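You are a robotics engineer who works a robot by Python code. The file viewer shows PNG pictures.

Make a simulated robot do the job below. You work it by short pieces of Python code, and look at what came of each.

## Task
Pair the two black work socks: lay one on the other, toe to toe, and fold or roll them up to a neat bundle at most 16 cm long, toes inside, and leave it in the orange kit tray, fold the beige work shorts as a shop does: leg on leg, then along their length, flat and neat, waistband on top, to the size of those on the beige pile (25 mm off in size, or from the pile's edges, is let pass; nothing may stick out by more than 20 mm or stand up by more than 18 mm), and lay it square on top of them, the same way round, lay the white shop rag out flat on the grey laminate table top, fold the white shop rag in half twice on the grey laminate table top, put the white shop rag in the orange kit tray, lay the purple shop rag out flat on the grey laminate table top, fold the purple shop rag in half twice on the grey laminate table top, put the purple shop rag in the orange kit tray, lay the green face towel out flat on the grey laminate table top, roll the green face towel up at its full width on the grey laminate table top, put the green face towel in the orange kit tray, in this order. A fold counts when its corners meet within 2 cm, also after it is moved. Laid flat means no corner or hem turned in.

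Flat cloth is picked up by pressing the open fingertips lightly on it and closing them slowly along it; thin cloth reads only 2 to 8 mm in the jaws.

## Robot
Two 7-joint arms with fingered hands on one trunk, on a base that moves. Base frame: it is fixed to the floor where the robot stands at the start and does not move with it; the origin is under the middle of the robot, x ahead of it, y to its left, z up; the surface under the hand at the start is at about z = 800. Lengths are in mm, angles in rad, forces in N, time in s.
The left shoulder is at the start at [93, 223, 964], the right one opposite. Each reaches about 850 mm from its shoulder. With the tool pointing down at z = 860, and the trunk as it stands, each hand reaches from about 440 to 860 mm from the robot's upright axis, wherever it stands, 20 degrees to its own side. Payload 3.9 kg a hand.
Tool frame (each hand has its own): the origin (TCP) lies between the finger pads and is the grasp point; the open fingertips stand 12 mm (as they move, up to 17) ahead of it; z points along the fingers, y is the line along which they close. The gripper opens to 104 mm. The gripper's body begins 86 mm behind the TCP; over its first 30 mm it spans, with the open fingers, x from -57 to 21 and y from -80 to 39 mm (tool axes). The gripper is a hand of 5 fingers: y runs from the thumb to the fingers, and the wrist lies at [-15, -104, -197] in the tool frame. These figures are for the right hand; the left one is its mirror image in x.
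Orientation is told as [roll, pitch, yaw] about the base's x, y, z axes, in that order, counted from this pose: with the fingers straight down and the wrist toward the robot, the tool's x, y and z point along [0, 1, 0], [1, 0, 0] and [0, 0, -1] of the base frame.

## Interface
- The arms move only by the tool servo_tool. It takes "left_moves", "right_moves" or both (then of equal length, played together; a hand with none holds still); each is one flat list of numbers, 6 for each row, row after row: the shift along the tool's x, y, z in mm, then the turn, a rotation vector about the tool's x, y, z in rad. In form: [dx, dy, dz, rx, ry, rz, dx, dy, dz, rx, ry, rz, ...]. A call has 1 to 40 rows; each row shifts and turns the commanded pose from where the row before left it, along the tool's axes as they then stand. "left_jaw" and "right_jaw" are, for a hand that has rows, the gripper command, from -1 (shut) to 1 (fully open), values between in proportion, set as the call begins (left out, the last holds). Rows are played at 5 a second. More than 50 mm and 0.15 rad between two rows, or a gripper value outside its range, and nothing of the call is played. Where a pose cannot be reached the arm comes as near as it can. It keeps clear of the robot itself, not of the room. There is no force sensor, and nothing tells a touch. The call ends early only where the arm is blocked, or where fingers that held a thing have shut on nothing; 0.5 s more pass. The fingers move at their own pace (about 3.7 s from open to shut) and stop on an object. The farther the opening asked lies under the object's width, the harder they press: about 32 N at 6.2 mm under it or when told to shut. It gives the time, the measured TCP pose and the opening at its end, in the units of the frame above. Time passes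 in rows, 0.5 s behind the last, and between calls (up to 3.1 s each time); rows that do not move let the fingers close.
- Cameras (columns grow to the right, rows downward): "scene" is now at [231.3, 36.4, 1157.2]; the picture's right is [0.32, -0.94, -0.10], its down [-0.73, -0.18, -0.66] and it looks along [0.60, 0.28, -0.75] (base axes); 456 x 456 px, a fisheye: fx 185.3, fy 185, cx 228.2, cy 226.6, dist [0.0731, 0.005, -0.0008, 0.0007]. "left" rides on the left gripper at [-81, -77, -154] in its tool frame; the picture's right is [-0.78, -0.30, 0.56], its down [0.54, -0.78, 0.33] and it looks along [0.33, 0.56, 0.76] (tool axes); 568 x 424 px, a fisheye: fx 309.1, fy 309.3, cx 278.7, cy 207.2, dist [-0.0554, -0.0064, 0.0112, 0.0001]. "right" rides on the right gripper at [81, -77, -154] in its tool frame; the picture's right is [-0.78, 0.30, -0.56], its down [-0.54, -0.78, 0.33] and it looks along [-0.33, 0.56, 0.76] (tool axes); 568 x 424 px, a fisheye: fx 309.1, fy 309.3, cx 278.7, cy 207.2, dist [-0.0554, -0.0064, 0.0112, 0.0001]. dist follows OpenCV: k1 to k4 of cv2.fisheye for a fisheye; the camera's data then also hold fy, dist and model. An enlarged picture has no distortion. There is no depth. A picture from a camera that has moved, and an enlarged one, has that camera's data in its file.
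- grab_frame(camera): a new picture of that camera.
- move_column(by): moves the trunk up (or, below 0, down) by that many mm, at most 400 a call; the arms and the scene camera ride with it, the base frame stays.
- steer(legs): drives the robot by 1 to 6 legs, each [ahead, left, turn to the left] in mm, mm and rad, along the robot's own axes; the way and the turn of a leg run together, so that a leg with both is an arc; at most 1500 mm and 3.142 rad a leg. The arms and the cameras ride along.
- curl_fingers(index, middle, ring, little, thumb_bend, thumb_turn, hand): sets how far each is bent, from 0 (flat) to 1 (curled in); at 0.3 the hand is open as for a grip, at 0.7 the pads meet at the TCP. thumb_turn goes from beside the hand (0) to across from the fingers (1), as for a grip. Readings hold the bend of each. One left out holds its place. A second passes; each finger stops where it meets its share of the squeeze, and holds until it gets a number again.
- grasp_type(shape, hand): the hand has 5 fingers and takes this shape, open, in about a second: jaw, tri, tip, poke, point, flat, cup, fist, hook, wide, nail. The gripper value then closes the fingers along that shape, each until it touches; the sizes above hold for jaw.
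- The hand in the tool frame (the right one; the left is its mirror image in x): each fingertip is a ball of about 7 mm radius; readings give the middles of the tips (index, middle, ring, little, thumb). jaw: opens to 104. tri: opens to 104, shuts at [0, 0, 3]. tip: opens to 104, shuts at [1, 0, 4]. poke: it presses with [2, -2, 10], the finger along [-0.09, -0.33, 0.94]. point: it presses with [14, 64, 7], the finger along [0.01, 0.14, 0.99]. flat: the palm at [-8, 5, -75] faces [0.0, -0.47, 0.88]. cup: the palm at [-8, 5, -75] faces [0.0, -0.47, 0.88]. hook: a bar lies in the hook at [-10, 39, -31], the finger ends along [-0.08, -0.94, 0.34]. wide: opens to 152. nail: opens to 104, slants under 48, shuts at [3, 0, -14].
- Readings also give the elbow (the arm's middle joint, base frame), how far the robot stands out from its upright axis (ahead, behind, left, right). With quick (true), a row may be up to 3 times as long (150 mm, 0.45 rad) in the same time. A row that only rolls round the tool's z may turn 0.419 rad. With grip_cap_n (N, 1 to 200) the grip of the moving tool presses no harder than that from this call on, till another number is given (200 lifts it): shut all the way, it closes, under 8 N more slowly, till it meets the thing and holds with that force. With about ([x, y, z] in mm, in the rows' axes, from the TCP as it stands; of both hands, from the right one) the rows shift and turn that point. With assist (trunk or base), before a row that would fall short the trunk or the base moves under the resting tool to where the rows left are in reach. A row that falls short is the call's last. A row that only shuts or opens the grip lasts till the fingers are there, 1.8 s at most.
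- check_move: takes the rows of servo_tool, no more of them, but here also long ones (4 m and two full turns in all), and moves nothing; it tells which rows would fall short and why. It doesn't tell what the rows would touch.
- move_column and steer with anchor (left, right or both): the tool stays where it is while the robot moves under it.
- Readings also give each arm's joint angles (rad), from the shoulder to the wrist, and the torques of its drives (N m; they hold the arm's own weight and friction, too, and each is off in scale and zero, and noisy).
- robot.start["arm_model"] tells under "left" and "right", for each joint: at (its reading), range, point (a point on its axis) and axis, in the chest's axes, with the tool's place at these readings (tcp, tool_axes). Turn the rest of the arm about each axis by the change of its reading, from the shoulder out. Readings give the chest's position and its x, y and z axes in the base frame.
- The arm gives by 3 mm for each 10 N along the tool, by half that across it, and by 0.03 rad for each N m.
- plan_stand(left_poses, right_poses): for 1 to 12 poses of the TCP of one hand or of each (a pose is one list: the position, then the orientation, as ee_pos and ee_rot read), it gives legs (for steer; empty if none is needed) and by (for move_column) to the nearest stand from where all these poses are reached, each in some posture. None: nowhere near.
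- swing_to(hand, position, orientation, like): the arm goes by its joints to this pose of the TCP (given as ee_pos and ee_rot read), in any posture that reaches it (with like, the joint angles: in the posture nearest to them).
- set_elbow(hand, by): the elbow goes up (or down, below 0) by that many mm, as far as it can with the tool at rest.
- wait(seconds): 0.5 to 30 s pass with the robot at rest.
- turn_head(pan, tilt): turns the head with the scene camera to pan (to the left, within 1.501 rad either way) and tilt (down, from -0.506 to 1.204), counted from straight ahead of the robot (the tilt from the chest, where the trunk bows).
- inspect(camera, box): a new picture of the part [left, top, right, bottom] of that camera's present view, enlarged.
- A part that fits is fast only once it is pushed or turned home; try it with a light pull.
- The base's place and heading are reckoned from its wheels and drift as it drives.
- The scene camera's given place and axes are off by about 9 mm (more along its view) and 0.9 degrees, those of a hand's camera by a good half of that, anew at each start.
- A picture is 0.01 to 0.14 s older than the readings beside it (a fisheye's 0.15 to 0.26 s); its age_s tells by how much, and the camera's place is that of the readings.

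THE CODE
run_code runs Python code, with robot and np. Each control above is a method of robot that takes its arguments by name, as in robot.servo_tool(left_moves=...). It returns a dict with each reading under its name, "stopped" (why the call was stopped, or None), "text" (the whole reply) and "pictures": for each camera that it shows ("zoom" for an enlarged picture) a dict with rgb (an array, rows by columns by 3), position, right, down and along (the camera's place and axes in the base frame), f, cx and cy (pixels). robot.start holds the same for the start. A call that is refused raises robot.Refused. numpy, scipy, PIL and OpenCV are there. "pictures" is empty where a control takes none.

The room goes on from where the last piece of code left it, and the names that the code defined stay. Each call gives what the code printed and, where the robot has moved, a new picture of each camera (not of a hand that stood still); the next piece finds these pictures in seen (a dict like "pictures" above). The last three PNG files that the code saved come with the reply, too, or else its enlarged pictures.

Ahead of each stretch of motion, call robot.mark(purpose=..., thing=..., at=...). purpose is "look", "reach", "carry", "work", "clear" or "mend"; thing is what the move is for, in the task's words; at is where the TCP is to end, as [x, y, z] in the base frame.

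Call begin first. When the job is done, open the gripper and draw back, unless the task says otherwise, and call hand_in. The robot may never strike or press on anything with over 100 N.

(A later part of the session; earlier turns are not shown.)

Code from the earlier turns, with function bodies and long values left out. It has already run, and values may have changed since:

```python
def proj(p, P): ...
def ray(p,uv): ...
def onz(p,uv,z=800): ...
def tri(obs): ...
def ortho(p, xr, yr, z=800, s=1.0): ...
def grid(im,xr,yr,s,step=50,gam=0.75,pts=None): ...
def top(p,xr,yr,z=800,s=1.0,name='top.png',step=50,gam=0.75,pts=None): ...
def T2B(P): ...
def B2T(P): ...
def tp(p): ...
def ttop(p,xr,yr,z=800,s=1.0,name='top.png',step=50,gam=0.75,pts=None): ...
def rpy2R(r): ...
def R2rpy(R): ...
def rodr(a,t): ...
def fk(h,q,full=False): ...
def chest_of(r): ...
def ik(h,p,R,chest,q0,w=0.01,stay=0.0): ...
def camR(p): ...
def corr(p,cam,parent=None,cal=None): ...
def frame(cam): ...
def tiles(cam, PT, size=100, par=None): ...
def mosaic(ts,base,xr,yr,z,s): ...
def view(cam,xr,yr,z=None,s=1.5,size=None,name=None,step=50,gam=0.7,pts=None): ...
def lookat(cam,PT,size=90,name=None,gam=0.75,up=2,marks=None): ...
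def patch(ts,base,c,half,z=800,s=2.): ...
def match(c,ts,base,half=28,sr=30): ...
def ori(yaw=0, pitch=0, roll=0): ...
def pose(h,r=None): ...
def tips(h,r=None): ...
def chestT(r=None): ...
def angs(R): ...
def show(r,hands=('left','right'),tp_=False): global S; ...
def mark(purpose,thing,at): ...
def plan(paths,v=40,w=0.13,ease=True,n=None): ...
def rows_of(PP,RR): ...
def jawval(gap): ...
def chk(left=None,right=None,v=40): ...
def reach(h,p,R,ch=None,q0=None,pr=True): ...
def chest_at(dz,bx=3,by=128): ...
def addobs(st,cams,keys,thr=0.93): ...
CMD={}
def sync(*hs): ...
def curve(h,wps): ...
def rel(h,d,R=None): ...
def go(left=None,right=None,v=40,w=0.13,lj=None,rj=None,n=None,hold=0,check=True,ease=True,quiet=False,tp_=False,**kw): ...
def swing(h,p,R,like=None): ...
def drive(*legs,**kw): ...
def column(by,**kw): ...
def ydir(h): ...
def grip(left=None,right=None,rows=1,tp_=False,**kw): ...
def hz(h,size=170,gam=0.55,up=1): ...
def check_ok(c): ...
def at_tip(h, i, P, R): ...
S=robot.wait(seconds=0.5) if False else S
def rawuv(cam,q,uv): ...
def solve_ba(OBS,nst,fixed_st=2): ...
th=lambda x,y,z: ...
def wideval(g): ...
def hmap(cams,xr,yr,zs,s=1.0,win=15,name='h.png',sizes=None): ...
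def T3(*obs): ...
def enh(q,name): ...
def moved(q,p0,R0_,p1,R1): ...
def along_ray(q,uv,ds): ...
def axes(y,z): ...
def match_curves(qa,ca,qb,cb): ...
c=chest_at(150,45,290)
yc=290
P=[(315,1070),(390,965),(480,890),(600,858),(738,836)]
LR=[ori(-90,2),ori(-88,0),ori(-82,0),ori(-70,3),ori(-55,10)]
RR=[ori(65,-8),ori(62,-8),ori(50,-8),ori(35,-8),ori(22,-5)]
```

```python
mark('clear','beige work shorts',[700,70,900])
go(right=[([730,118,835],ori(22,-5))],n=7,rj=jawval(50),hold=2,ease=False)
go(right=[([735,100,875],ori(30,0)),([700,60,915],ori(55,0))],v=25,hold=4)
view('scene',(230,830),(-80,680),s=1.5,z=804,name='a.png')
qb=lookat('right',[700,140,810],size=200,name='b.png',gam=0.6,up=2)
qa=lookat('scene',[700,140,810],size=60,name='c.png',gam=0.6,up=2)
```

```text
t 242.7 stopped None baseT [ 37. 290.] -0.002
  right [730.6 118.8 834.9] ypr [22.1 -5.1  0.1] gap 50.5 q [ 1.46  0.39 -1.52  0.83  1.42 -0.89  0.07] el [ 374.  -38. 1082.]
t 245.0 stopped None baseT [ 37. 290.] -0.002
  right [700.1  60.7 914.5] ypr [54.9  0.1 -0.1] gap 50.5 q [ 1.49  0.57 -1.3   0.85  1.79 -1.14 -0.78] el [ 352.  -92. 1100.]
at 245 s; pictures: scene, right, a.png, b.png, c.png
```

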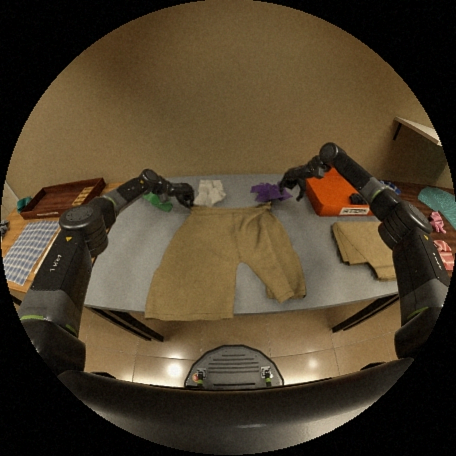

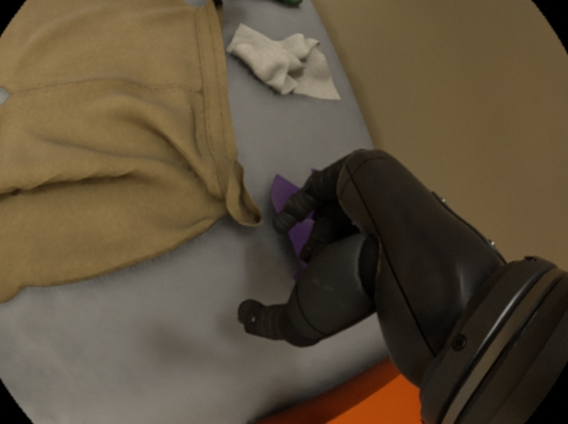

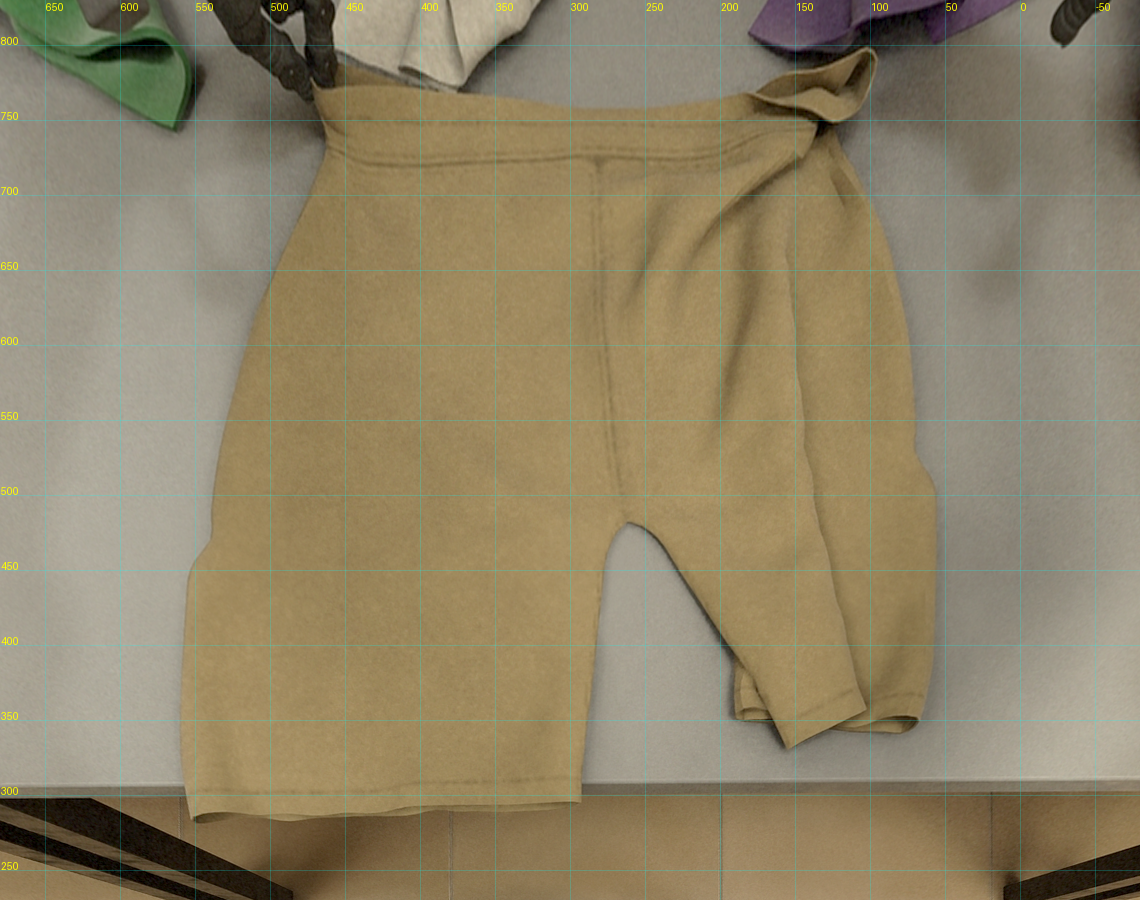

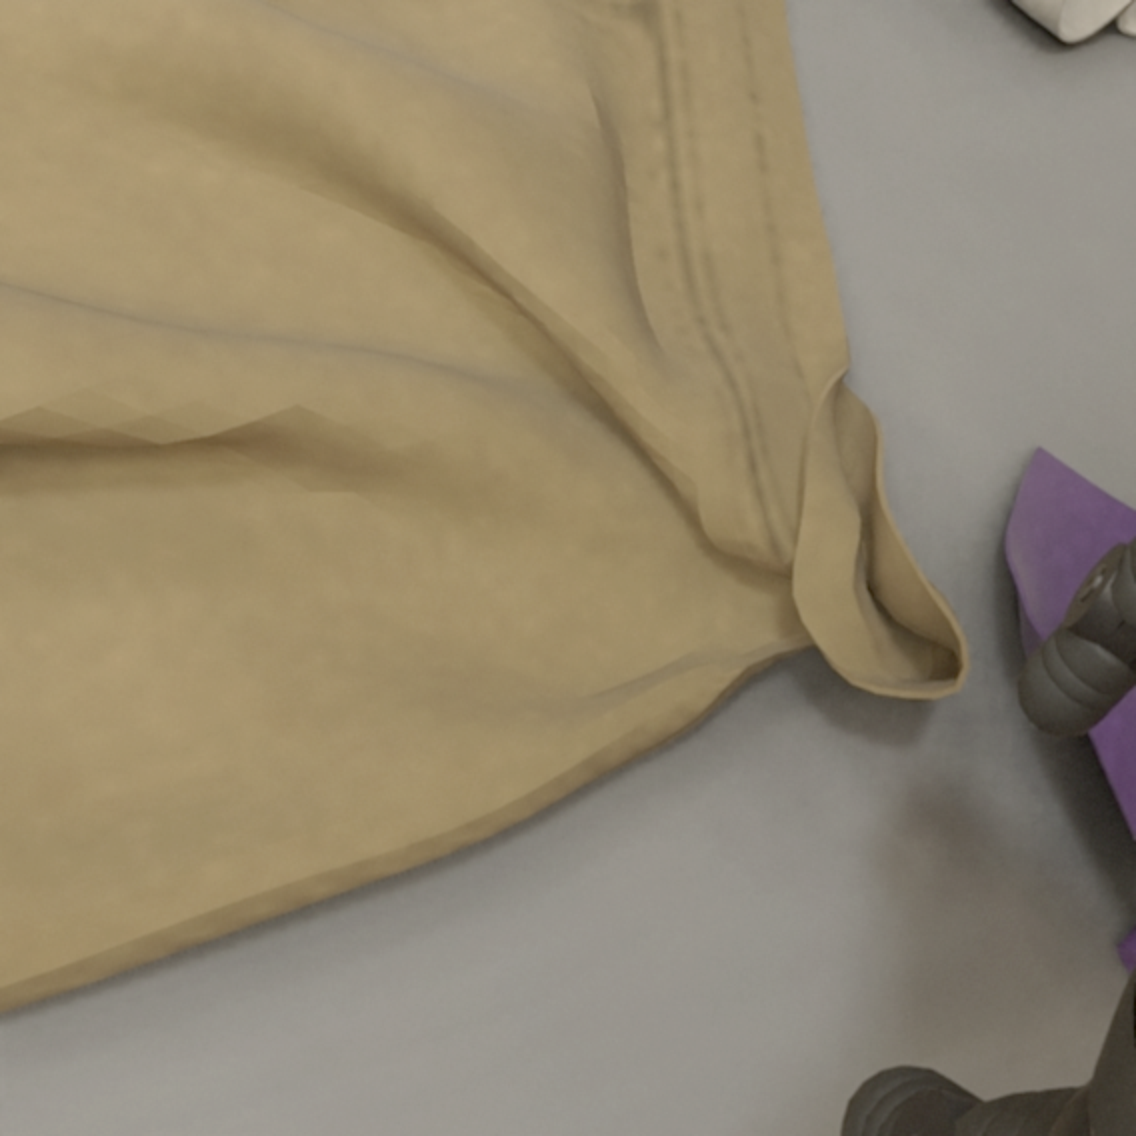

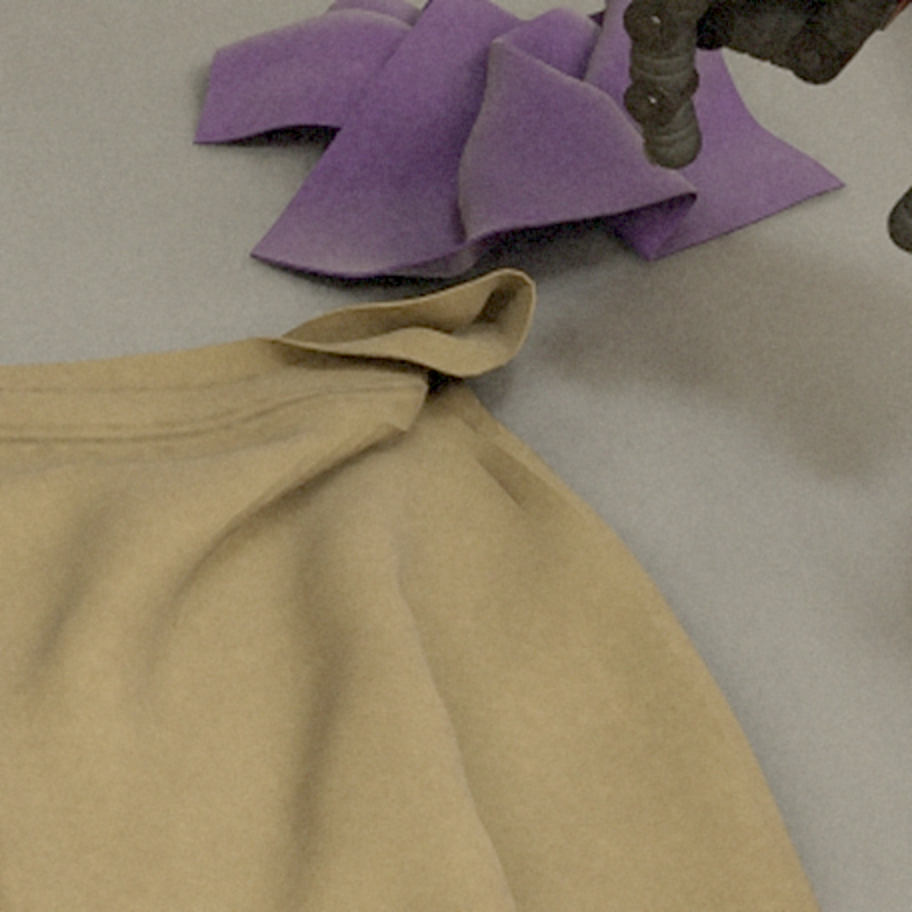

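```python
match_curves(qa,[(420,297),(480,278),(510,268),(530,280),(535,300),(528,335),(510,362),(470,375),(420,366)],qb,[(877,420),(882,500),(920,570),(955,620),(967,660),(960,690),(920,698),(870,690),(830,665),(797,600),(800,520)])
T3((qa,(280,340)),(qb,(843,372)))
for y in(75,90): reach('right',[745,105,835],ori(y,0),q0=S['right_joint angles']); reach('right',[745,105,835],ori(y,0,-12),q0=S['right_joint angles'])
```

```text
(420, 297) [881. 484.] [733.  145.2 847.8] 0.1
(480, 278) [907. 546.] [731.3 129.6 855.5] 0.0
(510, 268) [940. 598.] [737.2 120.  854.1] 0.0
(530, 280) [964. 673.] [749.3 109.7 839.5] 0.0
(535, 300) [799. 540.] [699.7 123.  873.5] 0.0
(528, 335) [797. 596.] [708.  120.2 854.2] 0.0
(510, 362) [855. 680.] [736.3 114.7 819.7] 0.0
(470, 375) [797. 596.] [722.5 129.9 827.3] 0.1
(420, 366) [953. 691.] [793.  125.5 768.9] 0.1
[743.3 181.6 824.4] [0.3 0.3]
right [745 105 835] [75. -0.  0.] q [ 1.45  0.15 -1.08  0.13  1.73 -1.27 -1.48] err 27.9 0.07 el [ 392.   34. 1084.]
right [745 105 835] [ 75.  -0. -12.] q [ 1.42  0.14 -0.8   0.17  1.44 -1.17 -1.57] err 1.9 0.0 el [ 391.   33. 1077.]
right [745 105 835] [90. -0.  0.] q [ 1.47  0.15 -1.23  0.13  1.88 -1.38 -1.69] err 45.1 0.11 el [ 393.   36. 1086.]
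right [745 105 835] [ 90.  -0. -12.] q [ 1.45  0.15 -1.02  0.13  1.7  -1.28 -1.82] err 19.3 0.05 el [ 392.   34. 1082.]
at 245 s; pictures: none, as the robot has not moved
```

```python
for a,b in(((505,268),(955,622)),((512,268),(967,655)),((530,280),(960,688)),((503,285),(925,655))): T3((qa,a),(qb,b))
qb_old=qb
mark('reach','beige work shorts',[745,116,832])
Rg=ori(35,8)
go(right=[([738,108,885],Rg)],rj=jawval(30),n=5,hold=3)
qb=lookat('right',[745,120,835],size=120,name='b.png',gam=0.6,up=2)
```

```text
[745.5 118.4 846.5] [0.8 0.8]
[751.5 114.  840.7] [1.5 1.5]
[750.8 108.3 836.8] [1.3 1.3]
[745.4 116.3 837.8] [3.1 3.1]
t 246.9 stopped None baseT [ 37. 290.] -0.002
  right [737.9 109.2 884.5] ypr [35.3  8.2  0. ] gap 28.9 q [ 1.44  0.55 -1.4   0.98  1.59 -0.76 -0.28] el [ 352.  -85. 1082.]
at 247 s; pictures: scene, right, b.png
```

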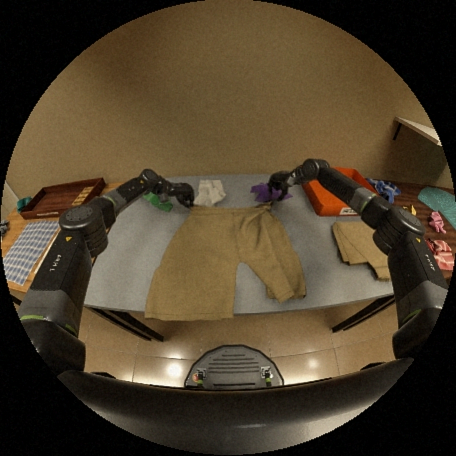

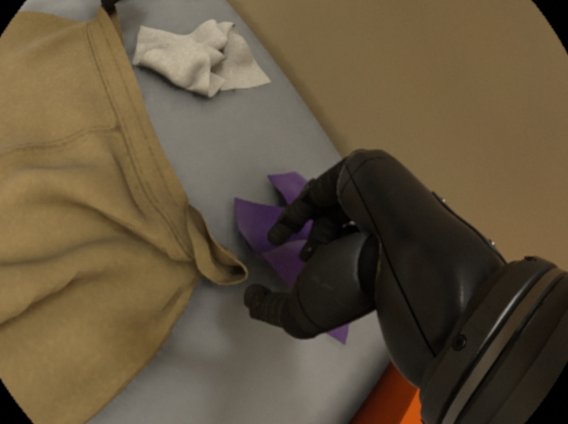

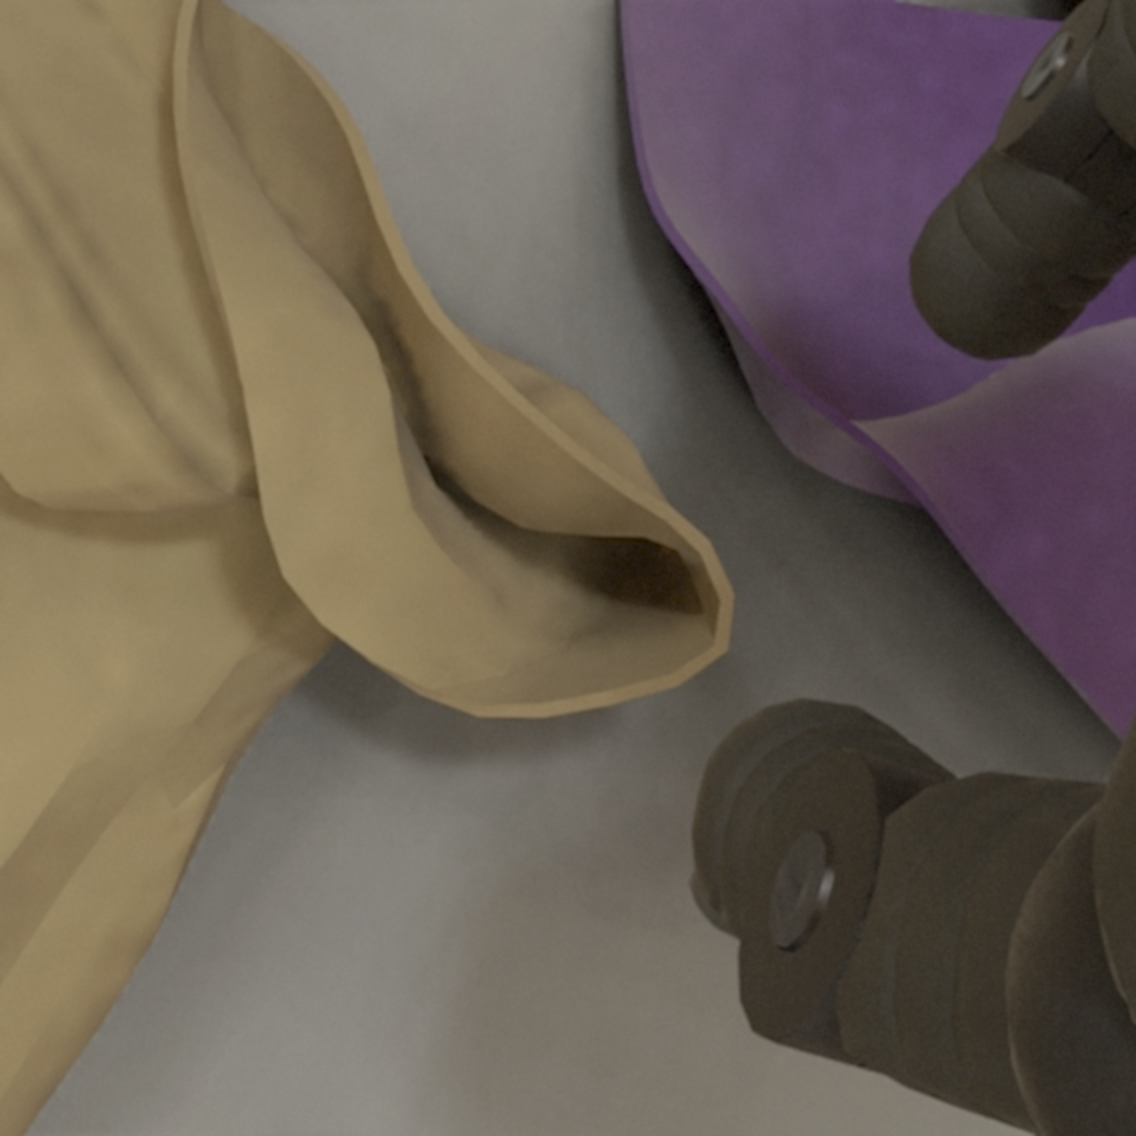

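```python
rim=[(340,110),(400,260),(450,335),(540,420),(610,480),(675,520),(710,550),(727,598),(722,648),(675,682),(560,710),(480,712),(400,680),(330,630),(285,575),(262,500)]
match_curves(qa,[(420,297),(480,278),(505,268),(520,270),(532,283),(535,305),(528,335),(510,362),(470,375)],qb,rim[:8])
match_curves(qa,[(520,270),(532,283),(535,305),(528,335),(510,362),(470,375),(420,366)],qb,rim[7:])
```

```text
(420, 297) [410. 275.] [732.  145.5 848.6] 0.0
(480, 278) [542. 422.] [731.3 129.7 855.6] 0.0
(505, 268) [618. 485.] [733.3 122.6 857.3] 0.0
(520, 270) [711. 554.] [746.1 114.2 846. ] 0.0
(532, 283) [727. 598.] [749.8 109.6 838.7] 0.9
(535, 305) [727. 598.] [756.1 107.6 827.2] 3.3
(528, 335) [727. 598.] [769.5 105.4 806.2] 5.5
(510, 362) [727. 598.] [787.6 104.2 780.3] 6.2
(470, 375) [727. 598.] [812.7 105.6 749.8] 2.8
(520, 270) [262. 500.] [688.4 131.  892.2] 1.2
(532, 283) [274. 539.] [689.2 128.1 888.2] 0.0
(535, 305) [321. 619.] [697.2 123.5 873.9] 0.0
(528, 335) [604. 699.] [746.4 107.9 821.2] 0.0
(510, 362) [401. 680.] [725.2 118.2 829.4] 0.0
(470, 375) [722. 644.] [813.  103.  747.1] 0.0
(420, 366) [262. 500.] [727.9 140.  823.3] 3.5
at 247 s; pictures: none, as the robot has not moved
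```

```python
Rg=ori(15,32)
go(right=[([728,115,866],Rg),([742,119,852],Rg),([754,121,847],Rg)],rj=jawval(26),v=12,hold=2)
hz('right',size=130,gam=0.6)
grip(right=-1,tp_=True,grip_cap_n=24)
lookat('right',[750,120,840],size=130,name='b.png',gam=0.6,up=1); lookat('scene',[740,130,830],size=60,name='c.png',gam=0.6,up=1)
```

```text
t 249.0 stopped None baseT [ 37. 290.] -0.002
  right [753.6 121.7 846.7] ypr [15.2 32.1  0.2] gap 26.1 q [ 1.08  0.59 -1.17  1.27  0.3  -0.43  0.9 ] el [311. -99. 993.]
t 251.4 stopped None baseT [ 37. 290.] -0.002
  right [753.5 121.5 846.5] ypr [15.2 32.1  0.2] gap 0.0 q [ 1.08  0.59 -1.17  1.27  0.3  -0.43  0.9 ] el [311. -99. 993.]
    tips [[1.9, 3.6, 4.3], [-7.9, -3.8, -54.0], [-25.2, -8.0, -60.7], [-36.2, -8.6, -66.6], [-1.2, -7.7, 2.8]] bend [0.7, 0.97, 0.99, 1.0, 0.7, 1.0] tq [16.22, 1.76, 4.42, 3.39, -0.17, 0.64, 0.25]
at 251 s; pictures: scene, right, z_right.png, b.png, c.png
```

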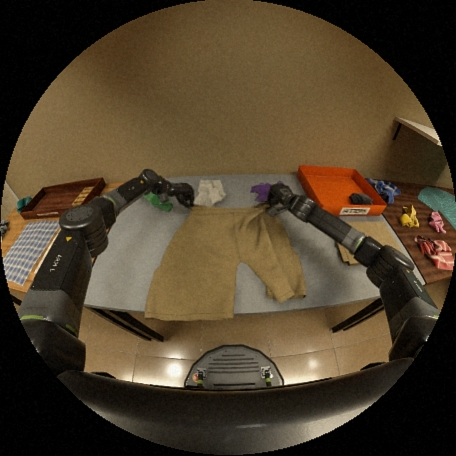

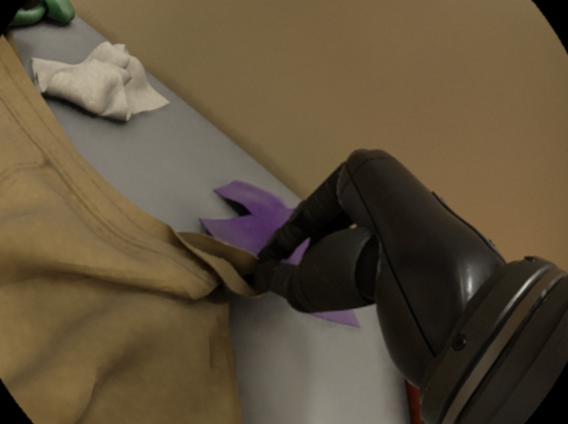

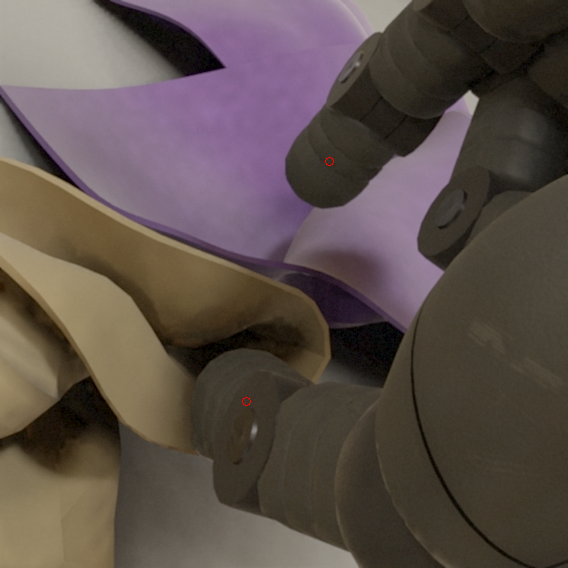

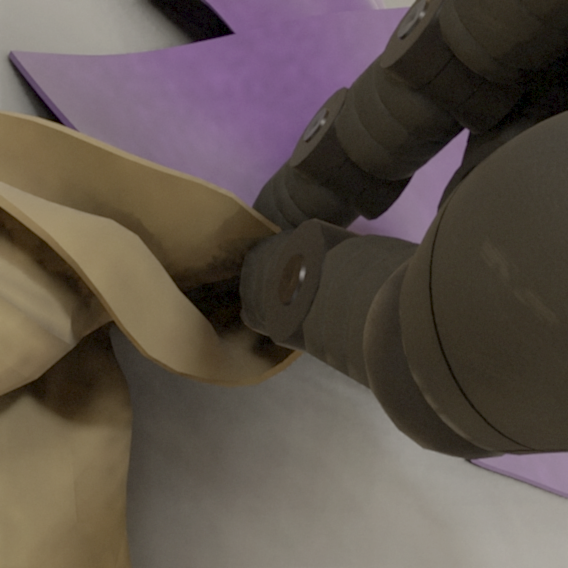

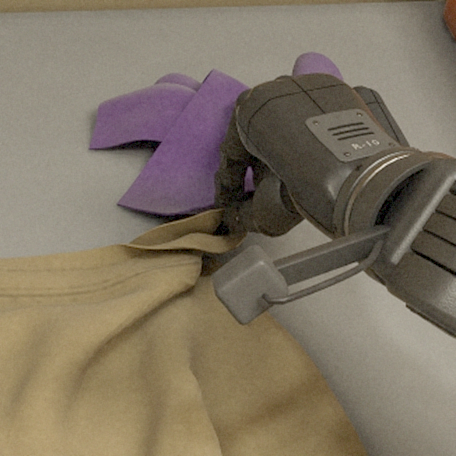

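```python
mark('mend','beige work shorts',[262,466,1330])
P=[(715,920),(620,1100),(450,1300),(290,1335)]
LR=[ori(-60,8),ori(-75,5),ori(-88,10),ori(-90,10)]; RR=[ori(20,20),ori(28,10),ori(40,8),ori(50,8)]
go(left=[([x,yc+177,z],R) for (x,z),R in zip(P,LR)],right=[([x,yc-177,z],R) for (x,z),R in zip(P,RR)],v=30,hold=6)
qa=lookat('scene',[290,290,1080],size=230,name='a.png',gam=0.7,up=2)
```

```text
t 258.5 stopped None baseT [ 37. 290.] -0.002
  left [ 289.5  467.  1335.1] ypr [-89.9  10.    0.1] gap 0.0 q [ 2.64  0.99 -1.55  1.67 -0.38  1.57  2.73] el [ 175.  778. 1300.]
  right [ 289.4  113.7 1334.1] ypr [50.1  8.   0. ] gap 0.0 q [ 2.36  0.94 -0.94  1.84  2.2  -1.74  0.47] el [ 214. -186. 1280.]
at 259 s; pictures: scene, right, left, a.png
```

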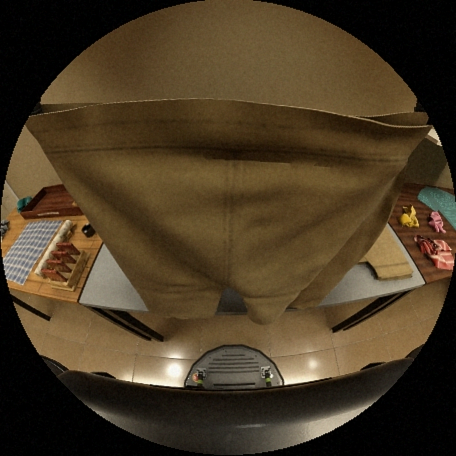

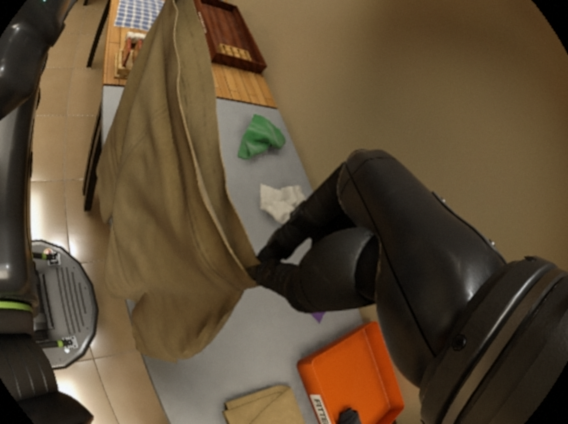

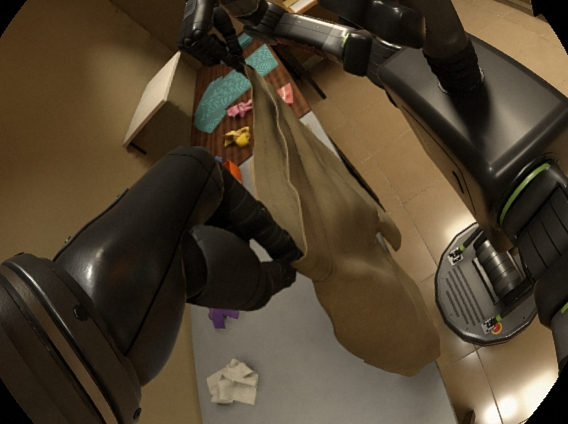

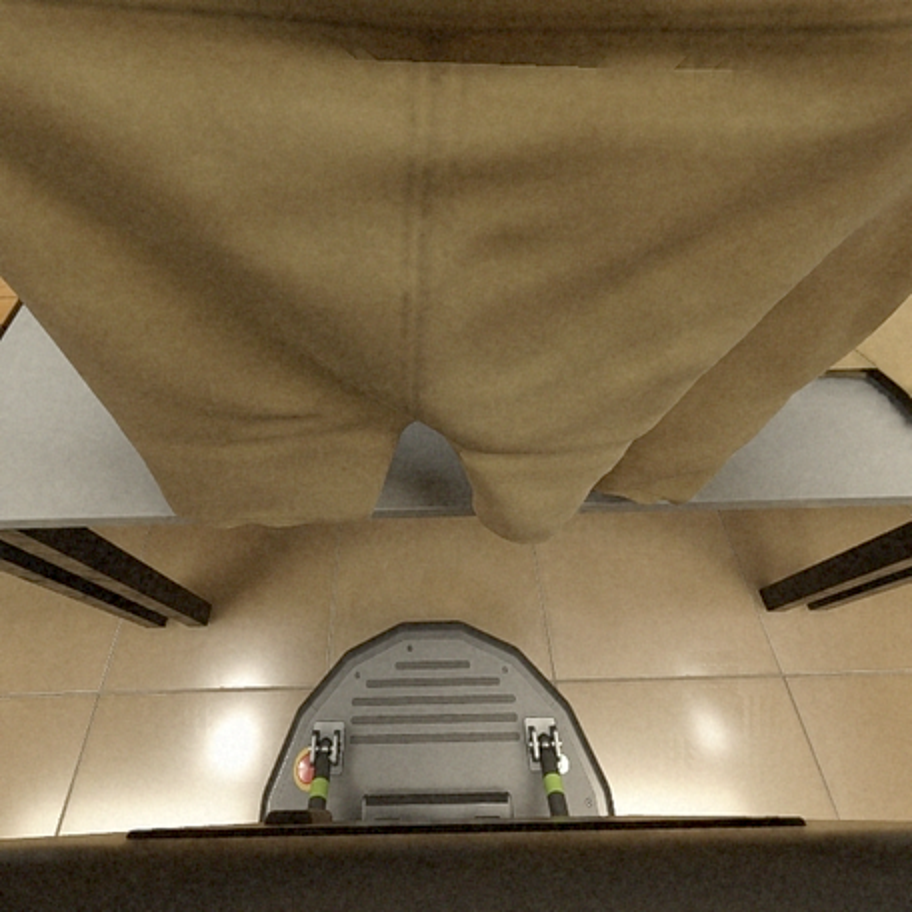

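```python
show(S,tp_=True); print({h:CMD[h][0] for h in CMD})
lookat('right',[300,230,1050],size=330,name='a.png',gam=0.7,up=2)
lookat('left',[300,350,1050],size=330,name='b.png',gam=0.7,up=2)
```

```text
t 258.5 stopped None baseT [ 37. 290.] -0.002
  left [ 289.5  467.  1335.1] ypr [-89.9  10.    0.1] gap 0.0 q [ 2.64  0.99 -1.55  1.67 -0.38  1.57  2.73] el [ 175.  778. 1300.]
    tips [[-2.4, -0.1, 2.7], [8.6, -2.0, -58.9], [24.9, -4.4, -65.7], [36.4, -6.7, -71.2], [7.2, -3.6, 1.8]] bend [0.71, 1.0, 1.0, 1.0, 0.7, 1.0] tq [7.38, -4.41, 3.5, -4.59, 0.5, -1.1, -0.01]
  right [ 289.4  113.7 1334.1] ypr [50.1  8.   0. ] gap 0.0 q [ 2.36  0.94 -0.94  1.84  2.2  -1.74  0.47] el [ 214. -186. 1280.]
    tips [[1.9, 3.6, 4.3], [-8.4, -1.9, -58.7], [-24.7, -5.0, -65.1], [-37.2, -5.9, -71.5], [-0.3, -6.0, 2.7]] bend [0.7, 1.0, 1.0, 1.0, 0.7, 1.0] tq [6.52, -6.16, 0.64, -3.72, -0.36, 0.86, 0.15]
{'left': array([ 290.,  467., 1335.]), 'right': array([ 290.,  113., 1335.])}
at 263 s; pictures: a.png, b.png
```

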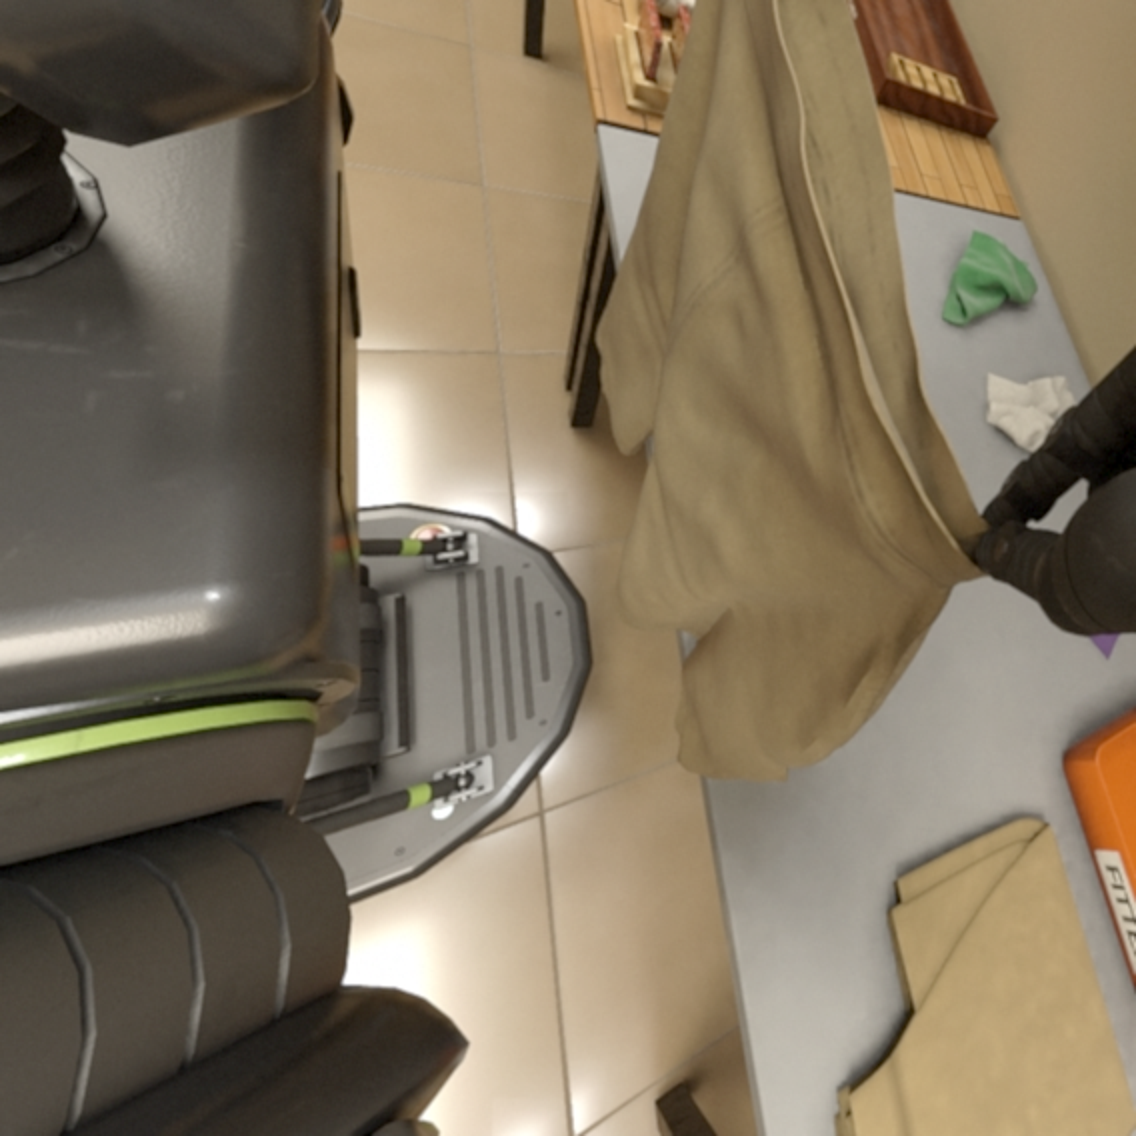

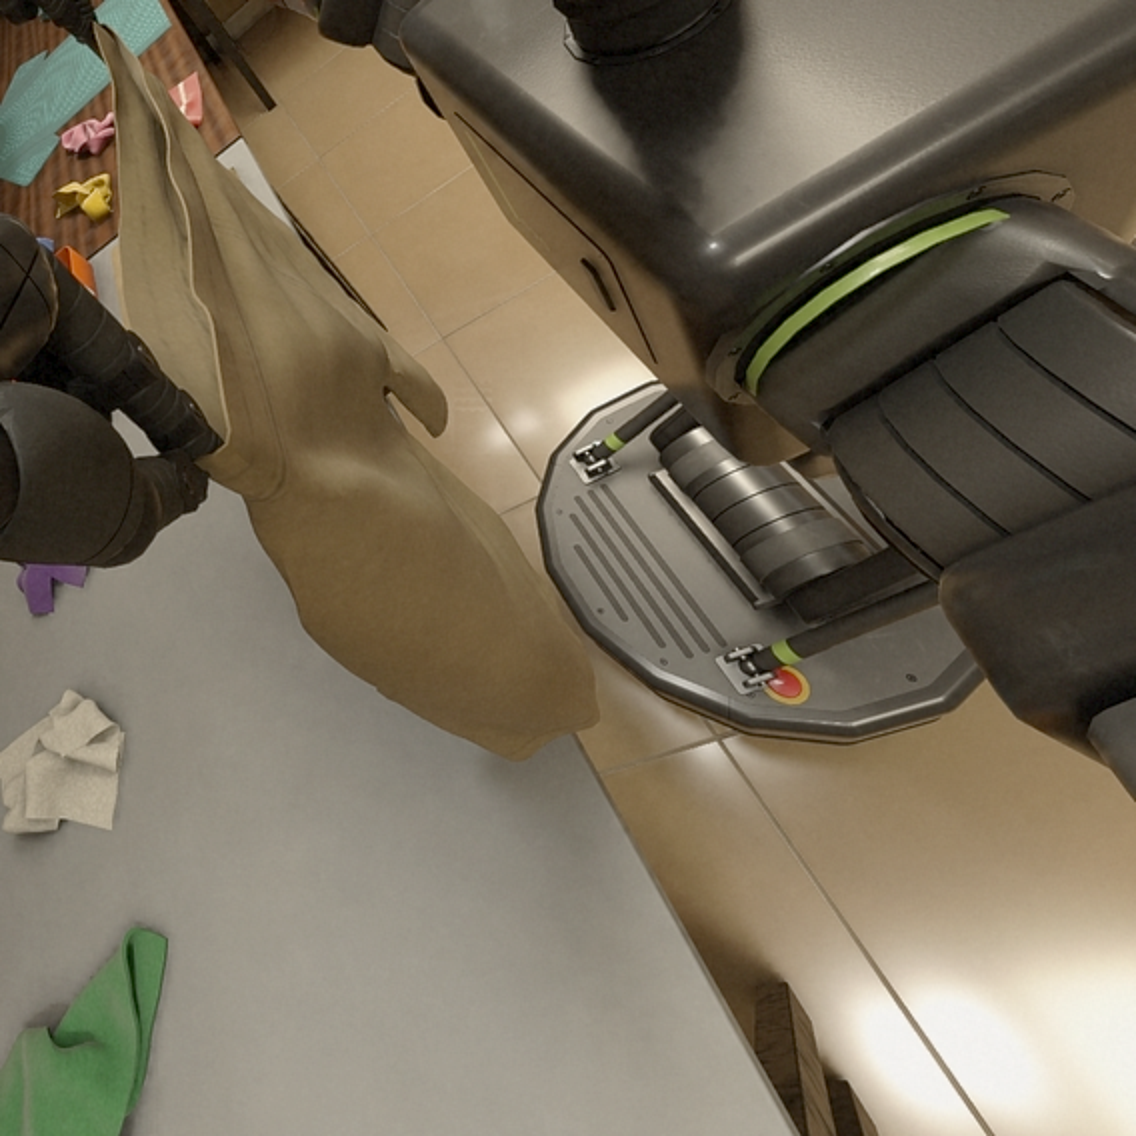

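```python
mark('carry','beige work shorts',[240,467,1170])
go(left=[([238,yc+177,1325],ori(-92,10)),([240,yc+177,1180],ori(-92,6))],right=[([238,yc-177,1325],ori(58,5)),([240,yc-177,1180],ori(66,-5))],v=22,hold=2)
lookat('right',[300,230,900],size=330,name='b.png',gam=0.7,up=1)
P=[(315,1080),(390,965),(480,885),(600,852),(735,828)]
LR=[ori(-90,2),ori(-88,0),ori(-82,0),ori(-70,3),ori(-55,10)]; RR=[ori(65,-8),ori(60,-8),ori(48,-8),ori(32,-8),ori(20,-8)]
mark('carry','beige work shorts',[735,467,828])
go(left=[([x,yc+177,z],R) for (x,z),R in zip(P,LR)],right=[([x,yc-177,z],R) for (x,z),R in zip(P,RR)],v=22,hold=3)
view('scene',(230,830),(-80,680),s=1.5,z=804,name='a.png')
```

```text
t 265.9 stopped None baseT [ 37. 290.] -0.002
  left [ 239.4  466.9 1179.2] ypr [-92.1   6.3   0. ] gap 0.0 q [ 2.57  1.3  -1.63  2.25 -0.47  1.34  2.7 ] el [ 133.  825. 1220.]
  right [ 239.3  113.5 1178.9] ypr [66.  -4.9 -0.1] gap 0.0 q [ 2.09  1.13 -0.9   2.3   2.36 -1.59  0.33] el [ 200. -222. 1213.]
t 274.0 stopped None baseT [ 37. 290.] -0.002
  left [735.5 466.3 828.4] ypr [-55.3   9.8   0.1] gap 0.0 q [ 1.47  0.39 -1.72  0.56 -0.71  0.84  1.97] el [ 374.  619. 1080.]
  right [735.8 113.9 827.3] ypr [20.4 -7.7 -0.1] gap 0.0 q [ 1.42  0.32 -1.39  0.7   1.34 -0.97  0.01] el [ 378.  -17. 1070.]
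at 274 s; pictures: scene, right, left, b.png, a.png
```

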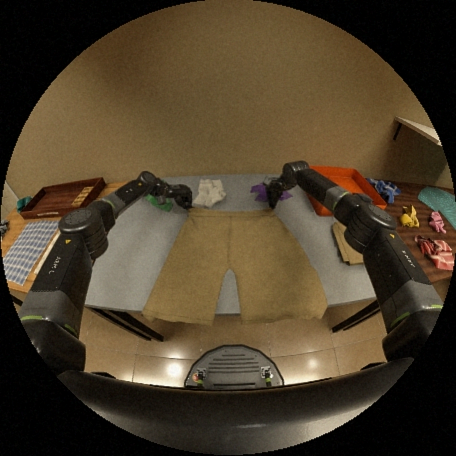

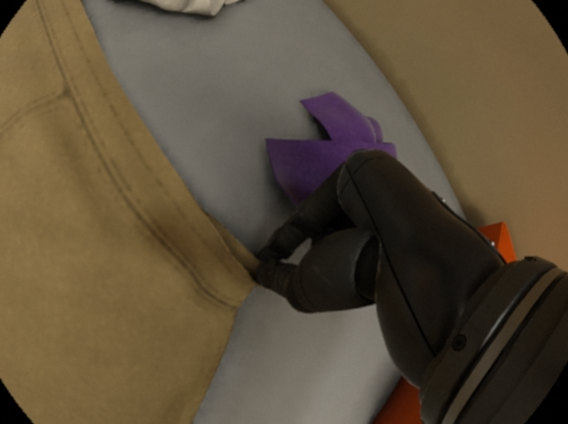

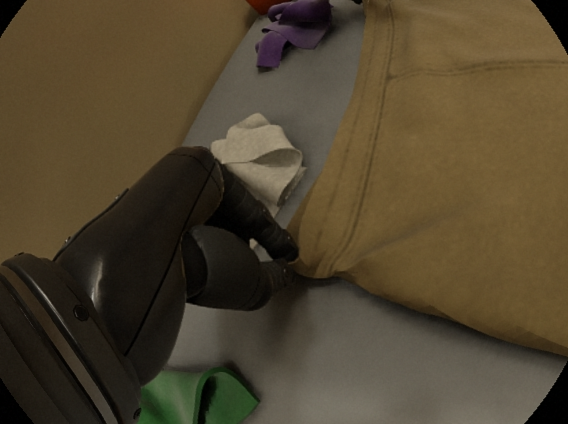

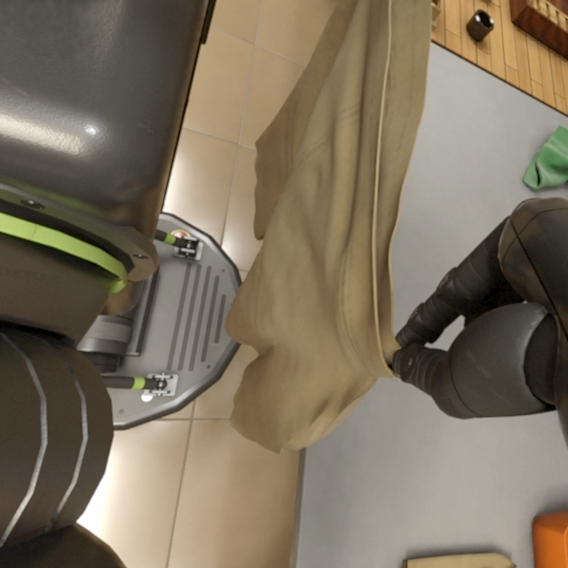

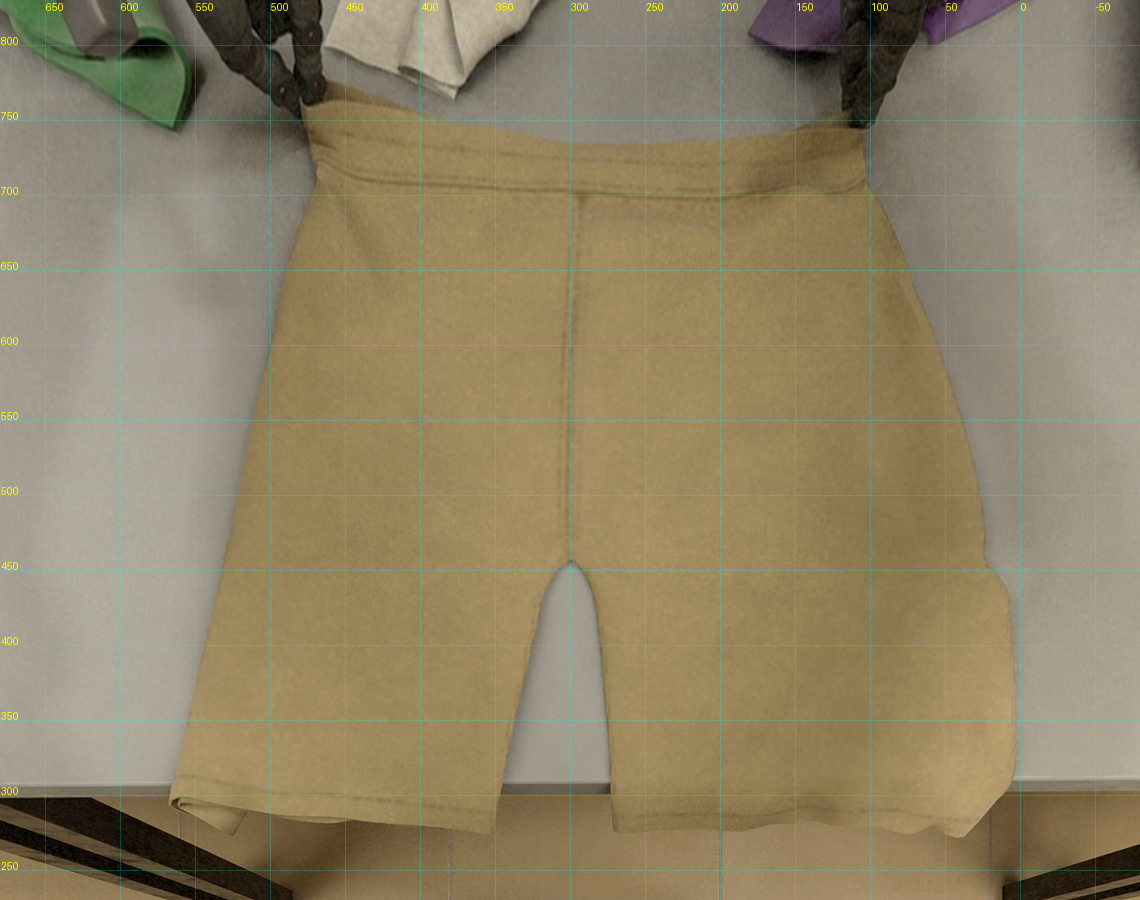

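```python
qa=lookat('scene',[300,530,800],size=60,name='a.png',gam=0.7,up=2); enh(qa,'a.png')
qb=lookat('scene',[300,50,800],size=60,name='b.png',gam=0.7,up=2); enh(qb,'b.png')
qc=lookat('left',[600,510,800],size=300,name='c.png',gam=0.6,up=1)
```

```text
at 274 s; pictures: a.png, b.png, c.png
```

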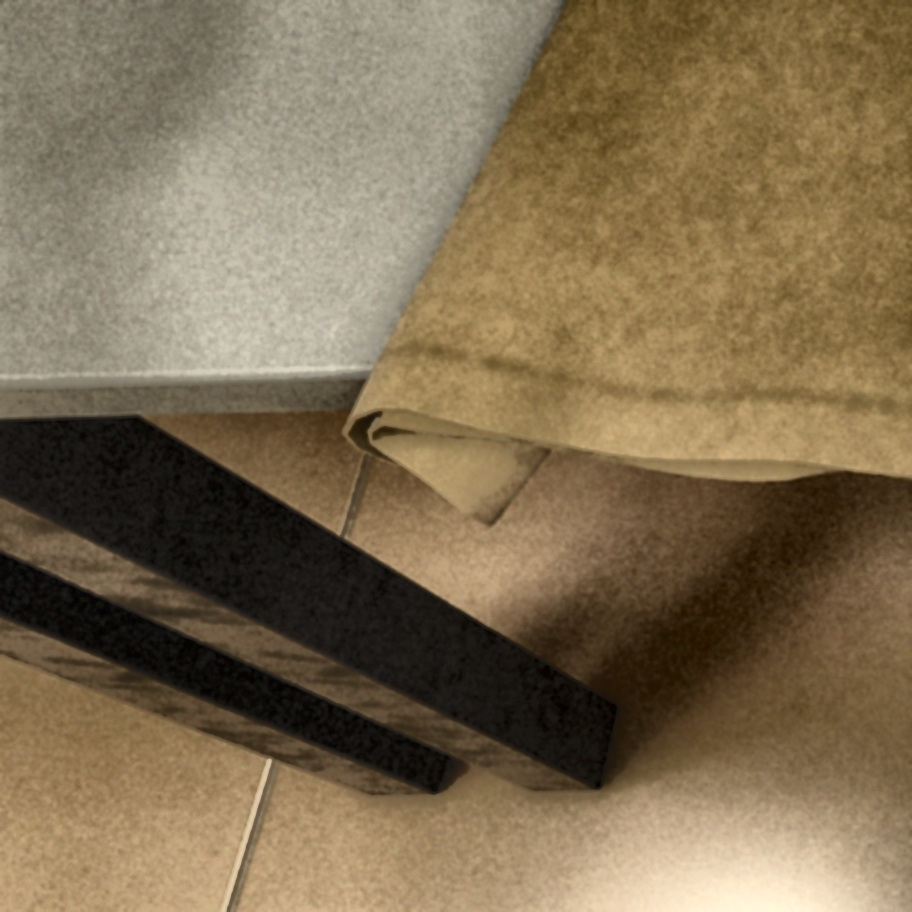

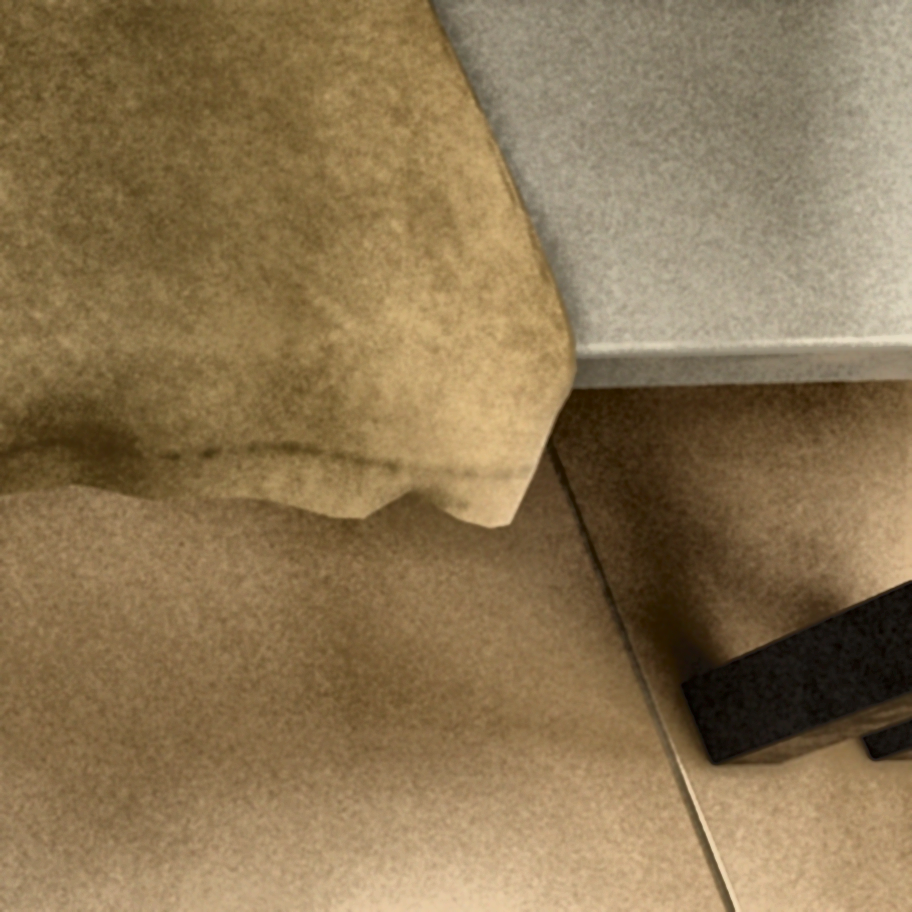

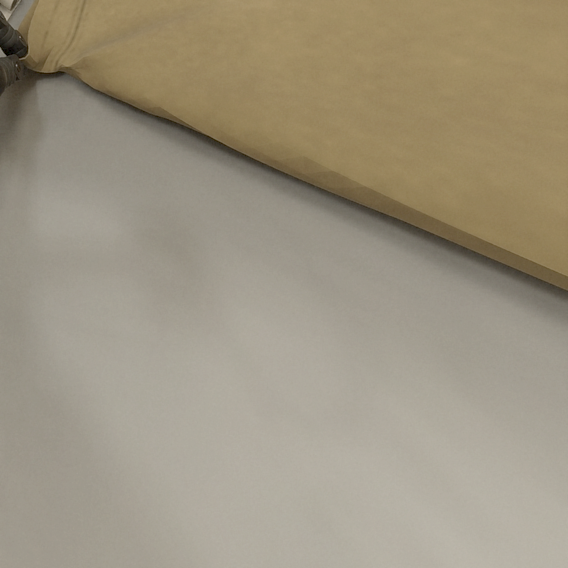

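```python
mark('clear','beige work shorts',[640,560,960])
go(left=[([738,467,820],ori(-55,10))],right=[([739,113,819],ori(20,-8))],n=7,lj=jawval(22),rj=jawval(22),ease=False,hold=2,tp_=True)
go(left=[([752,468,842],ori(-55,14)),([735,480,890],ori(-58,10)),([620,570,960],ori(-70,10))],right=[([757,110,840],ori(20,-4)),([745,95,890],ori(25,0)),([640,20,960],ori(40,5))],v=30,hold=3)
view('scene',(230,830),(-80,680),s=1.5,z=804,name='a.png')
```

```text
t 276.1 stopped None baseT [ 37. 290.] -0.002
  left [739.6 467.3 820.2] ypr [-55.2   9.8   0. ] gap 25.1 q [ 1.45  0.34 -1.7   0.47 -0.69  0.87  1.92] el [ 377.  607. 1073.]
    tips [[-0.5, 19.2, 3.9], [8.6, -3.6, -47.5], [25.5, -7.3, -56.4], [36.7, -8.0, -61.5], [-0.1, -18.9, 3.5]] bend [0.61, 0.93, 0.95, 0.96, 0.6, 1.0] tq [19.54, 0.88, 3.33, -0.12, 0.74, -0.46, 0.05]
  right [739.7 113.5 818.6] ypr [20.4 -7.7 -0.1] gap 23.6 q [ 1.41  0.29 -1.38  0.64  1.35 -0.95 -0.02] el [ 379.   -8. 1066.]
    tips [[0.2, 18.7, 3.7], [-7.5, -3.6, -46.2], [-24.8, -6.8, -56.2], [-35.7, -7.8, -61.7], [-0.7, -19.2, 3.5]] bend [0.61, 0.93, 0.95, 0.96, 0.61, 1.0] tq [19.28, -0.14, 2.09, 2.32, 0.09, 0.53, 0.28]
t 279.3 stopped None baseT [ 37. 290.] -0.002
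  left [619.7 569.7 960.3] ypr [-70.    9.9   0. ] gap 25.1 q [ 1.76  0.9  -1.76  1.16 -0.72  1.1   1.96] el [ 287.  759. 1156.]
  right [639.7  20.8 959.8] ypr [40.  5.  0.] gap 23.6 q [ 1.44  0.92 -1.2   1.41  1.6  -1.04 -0.28] el [ 278. -181. 1098.]
at 279 s; pictures: scene, right, left, a.png
```

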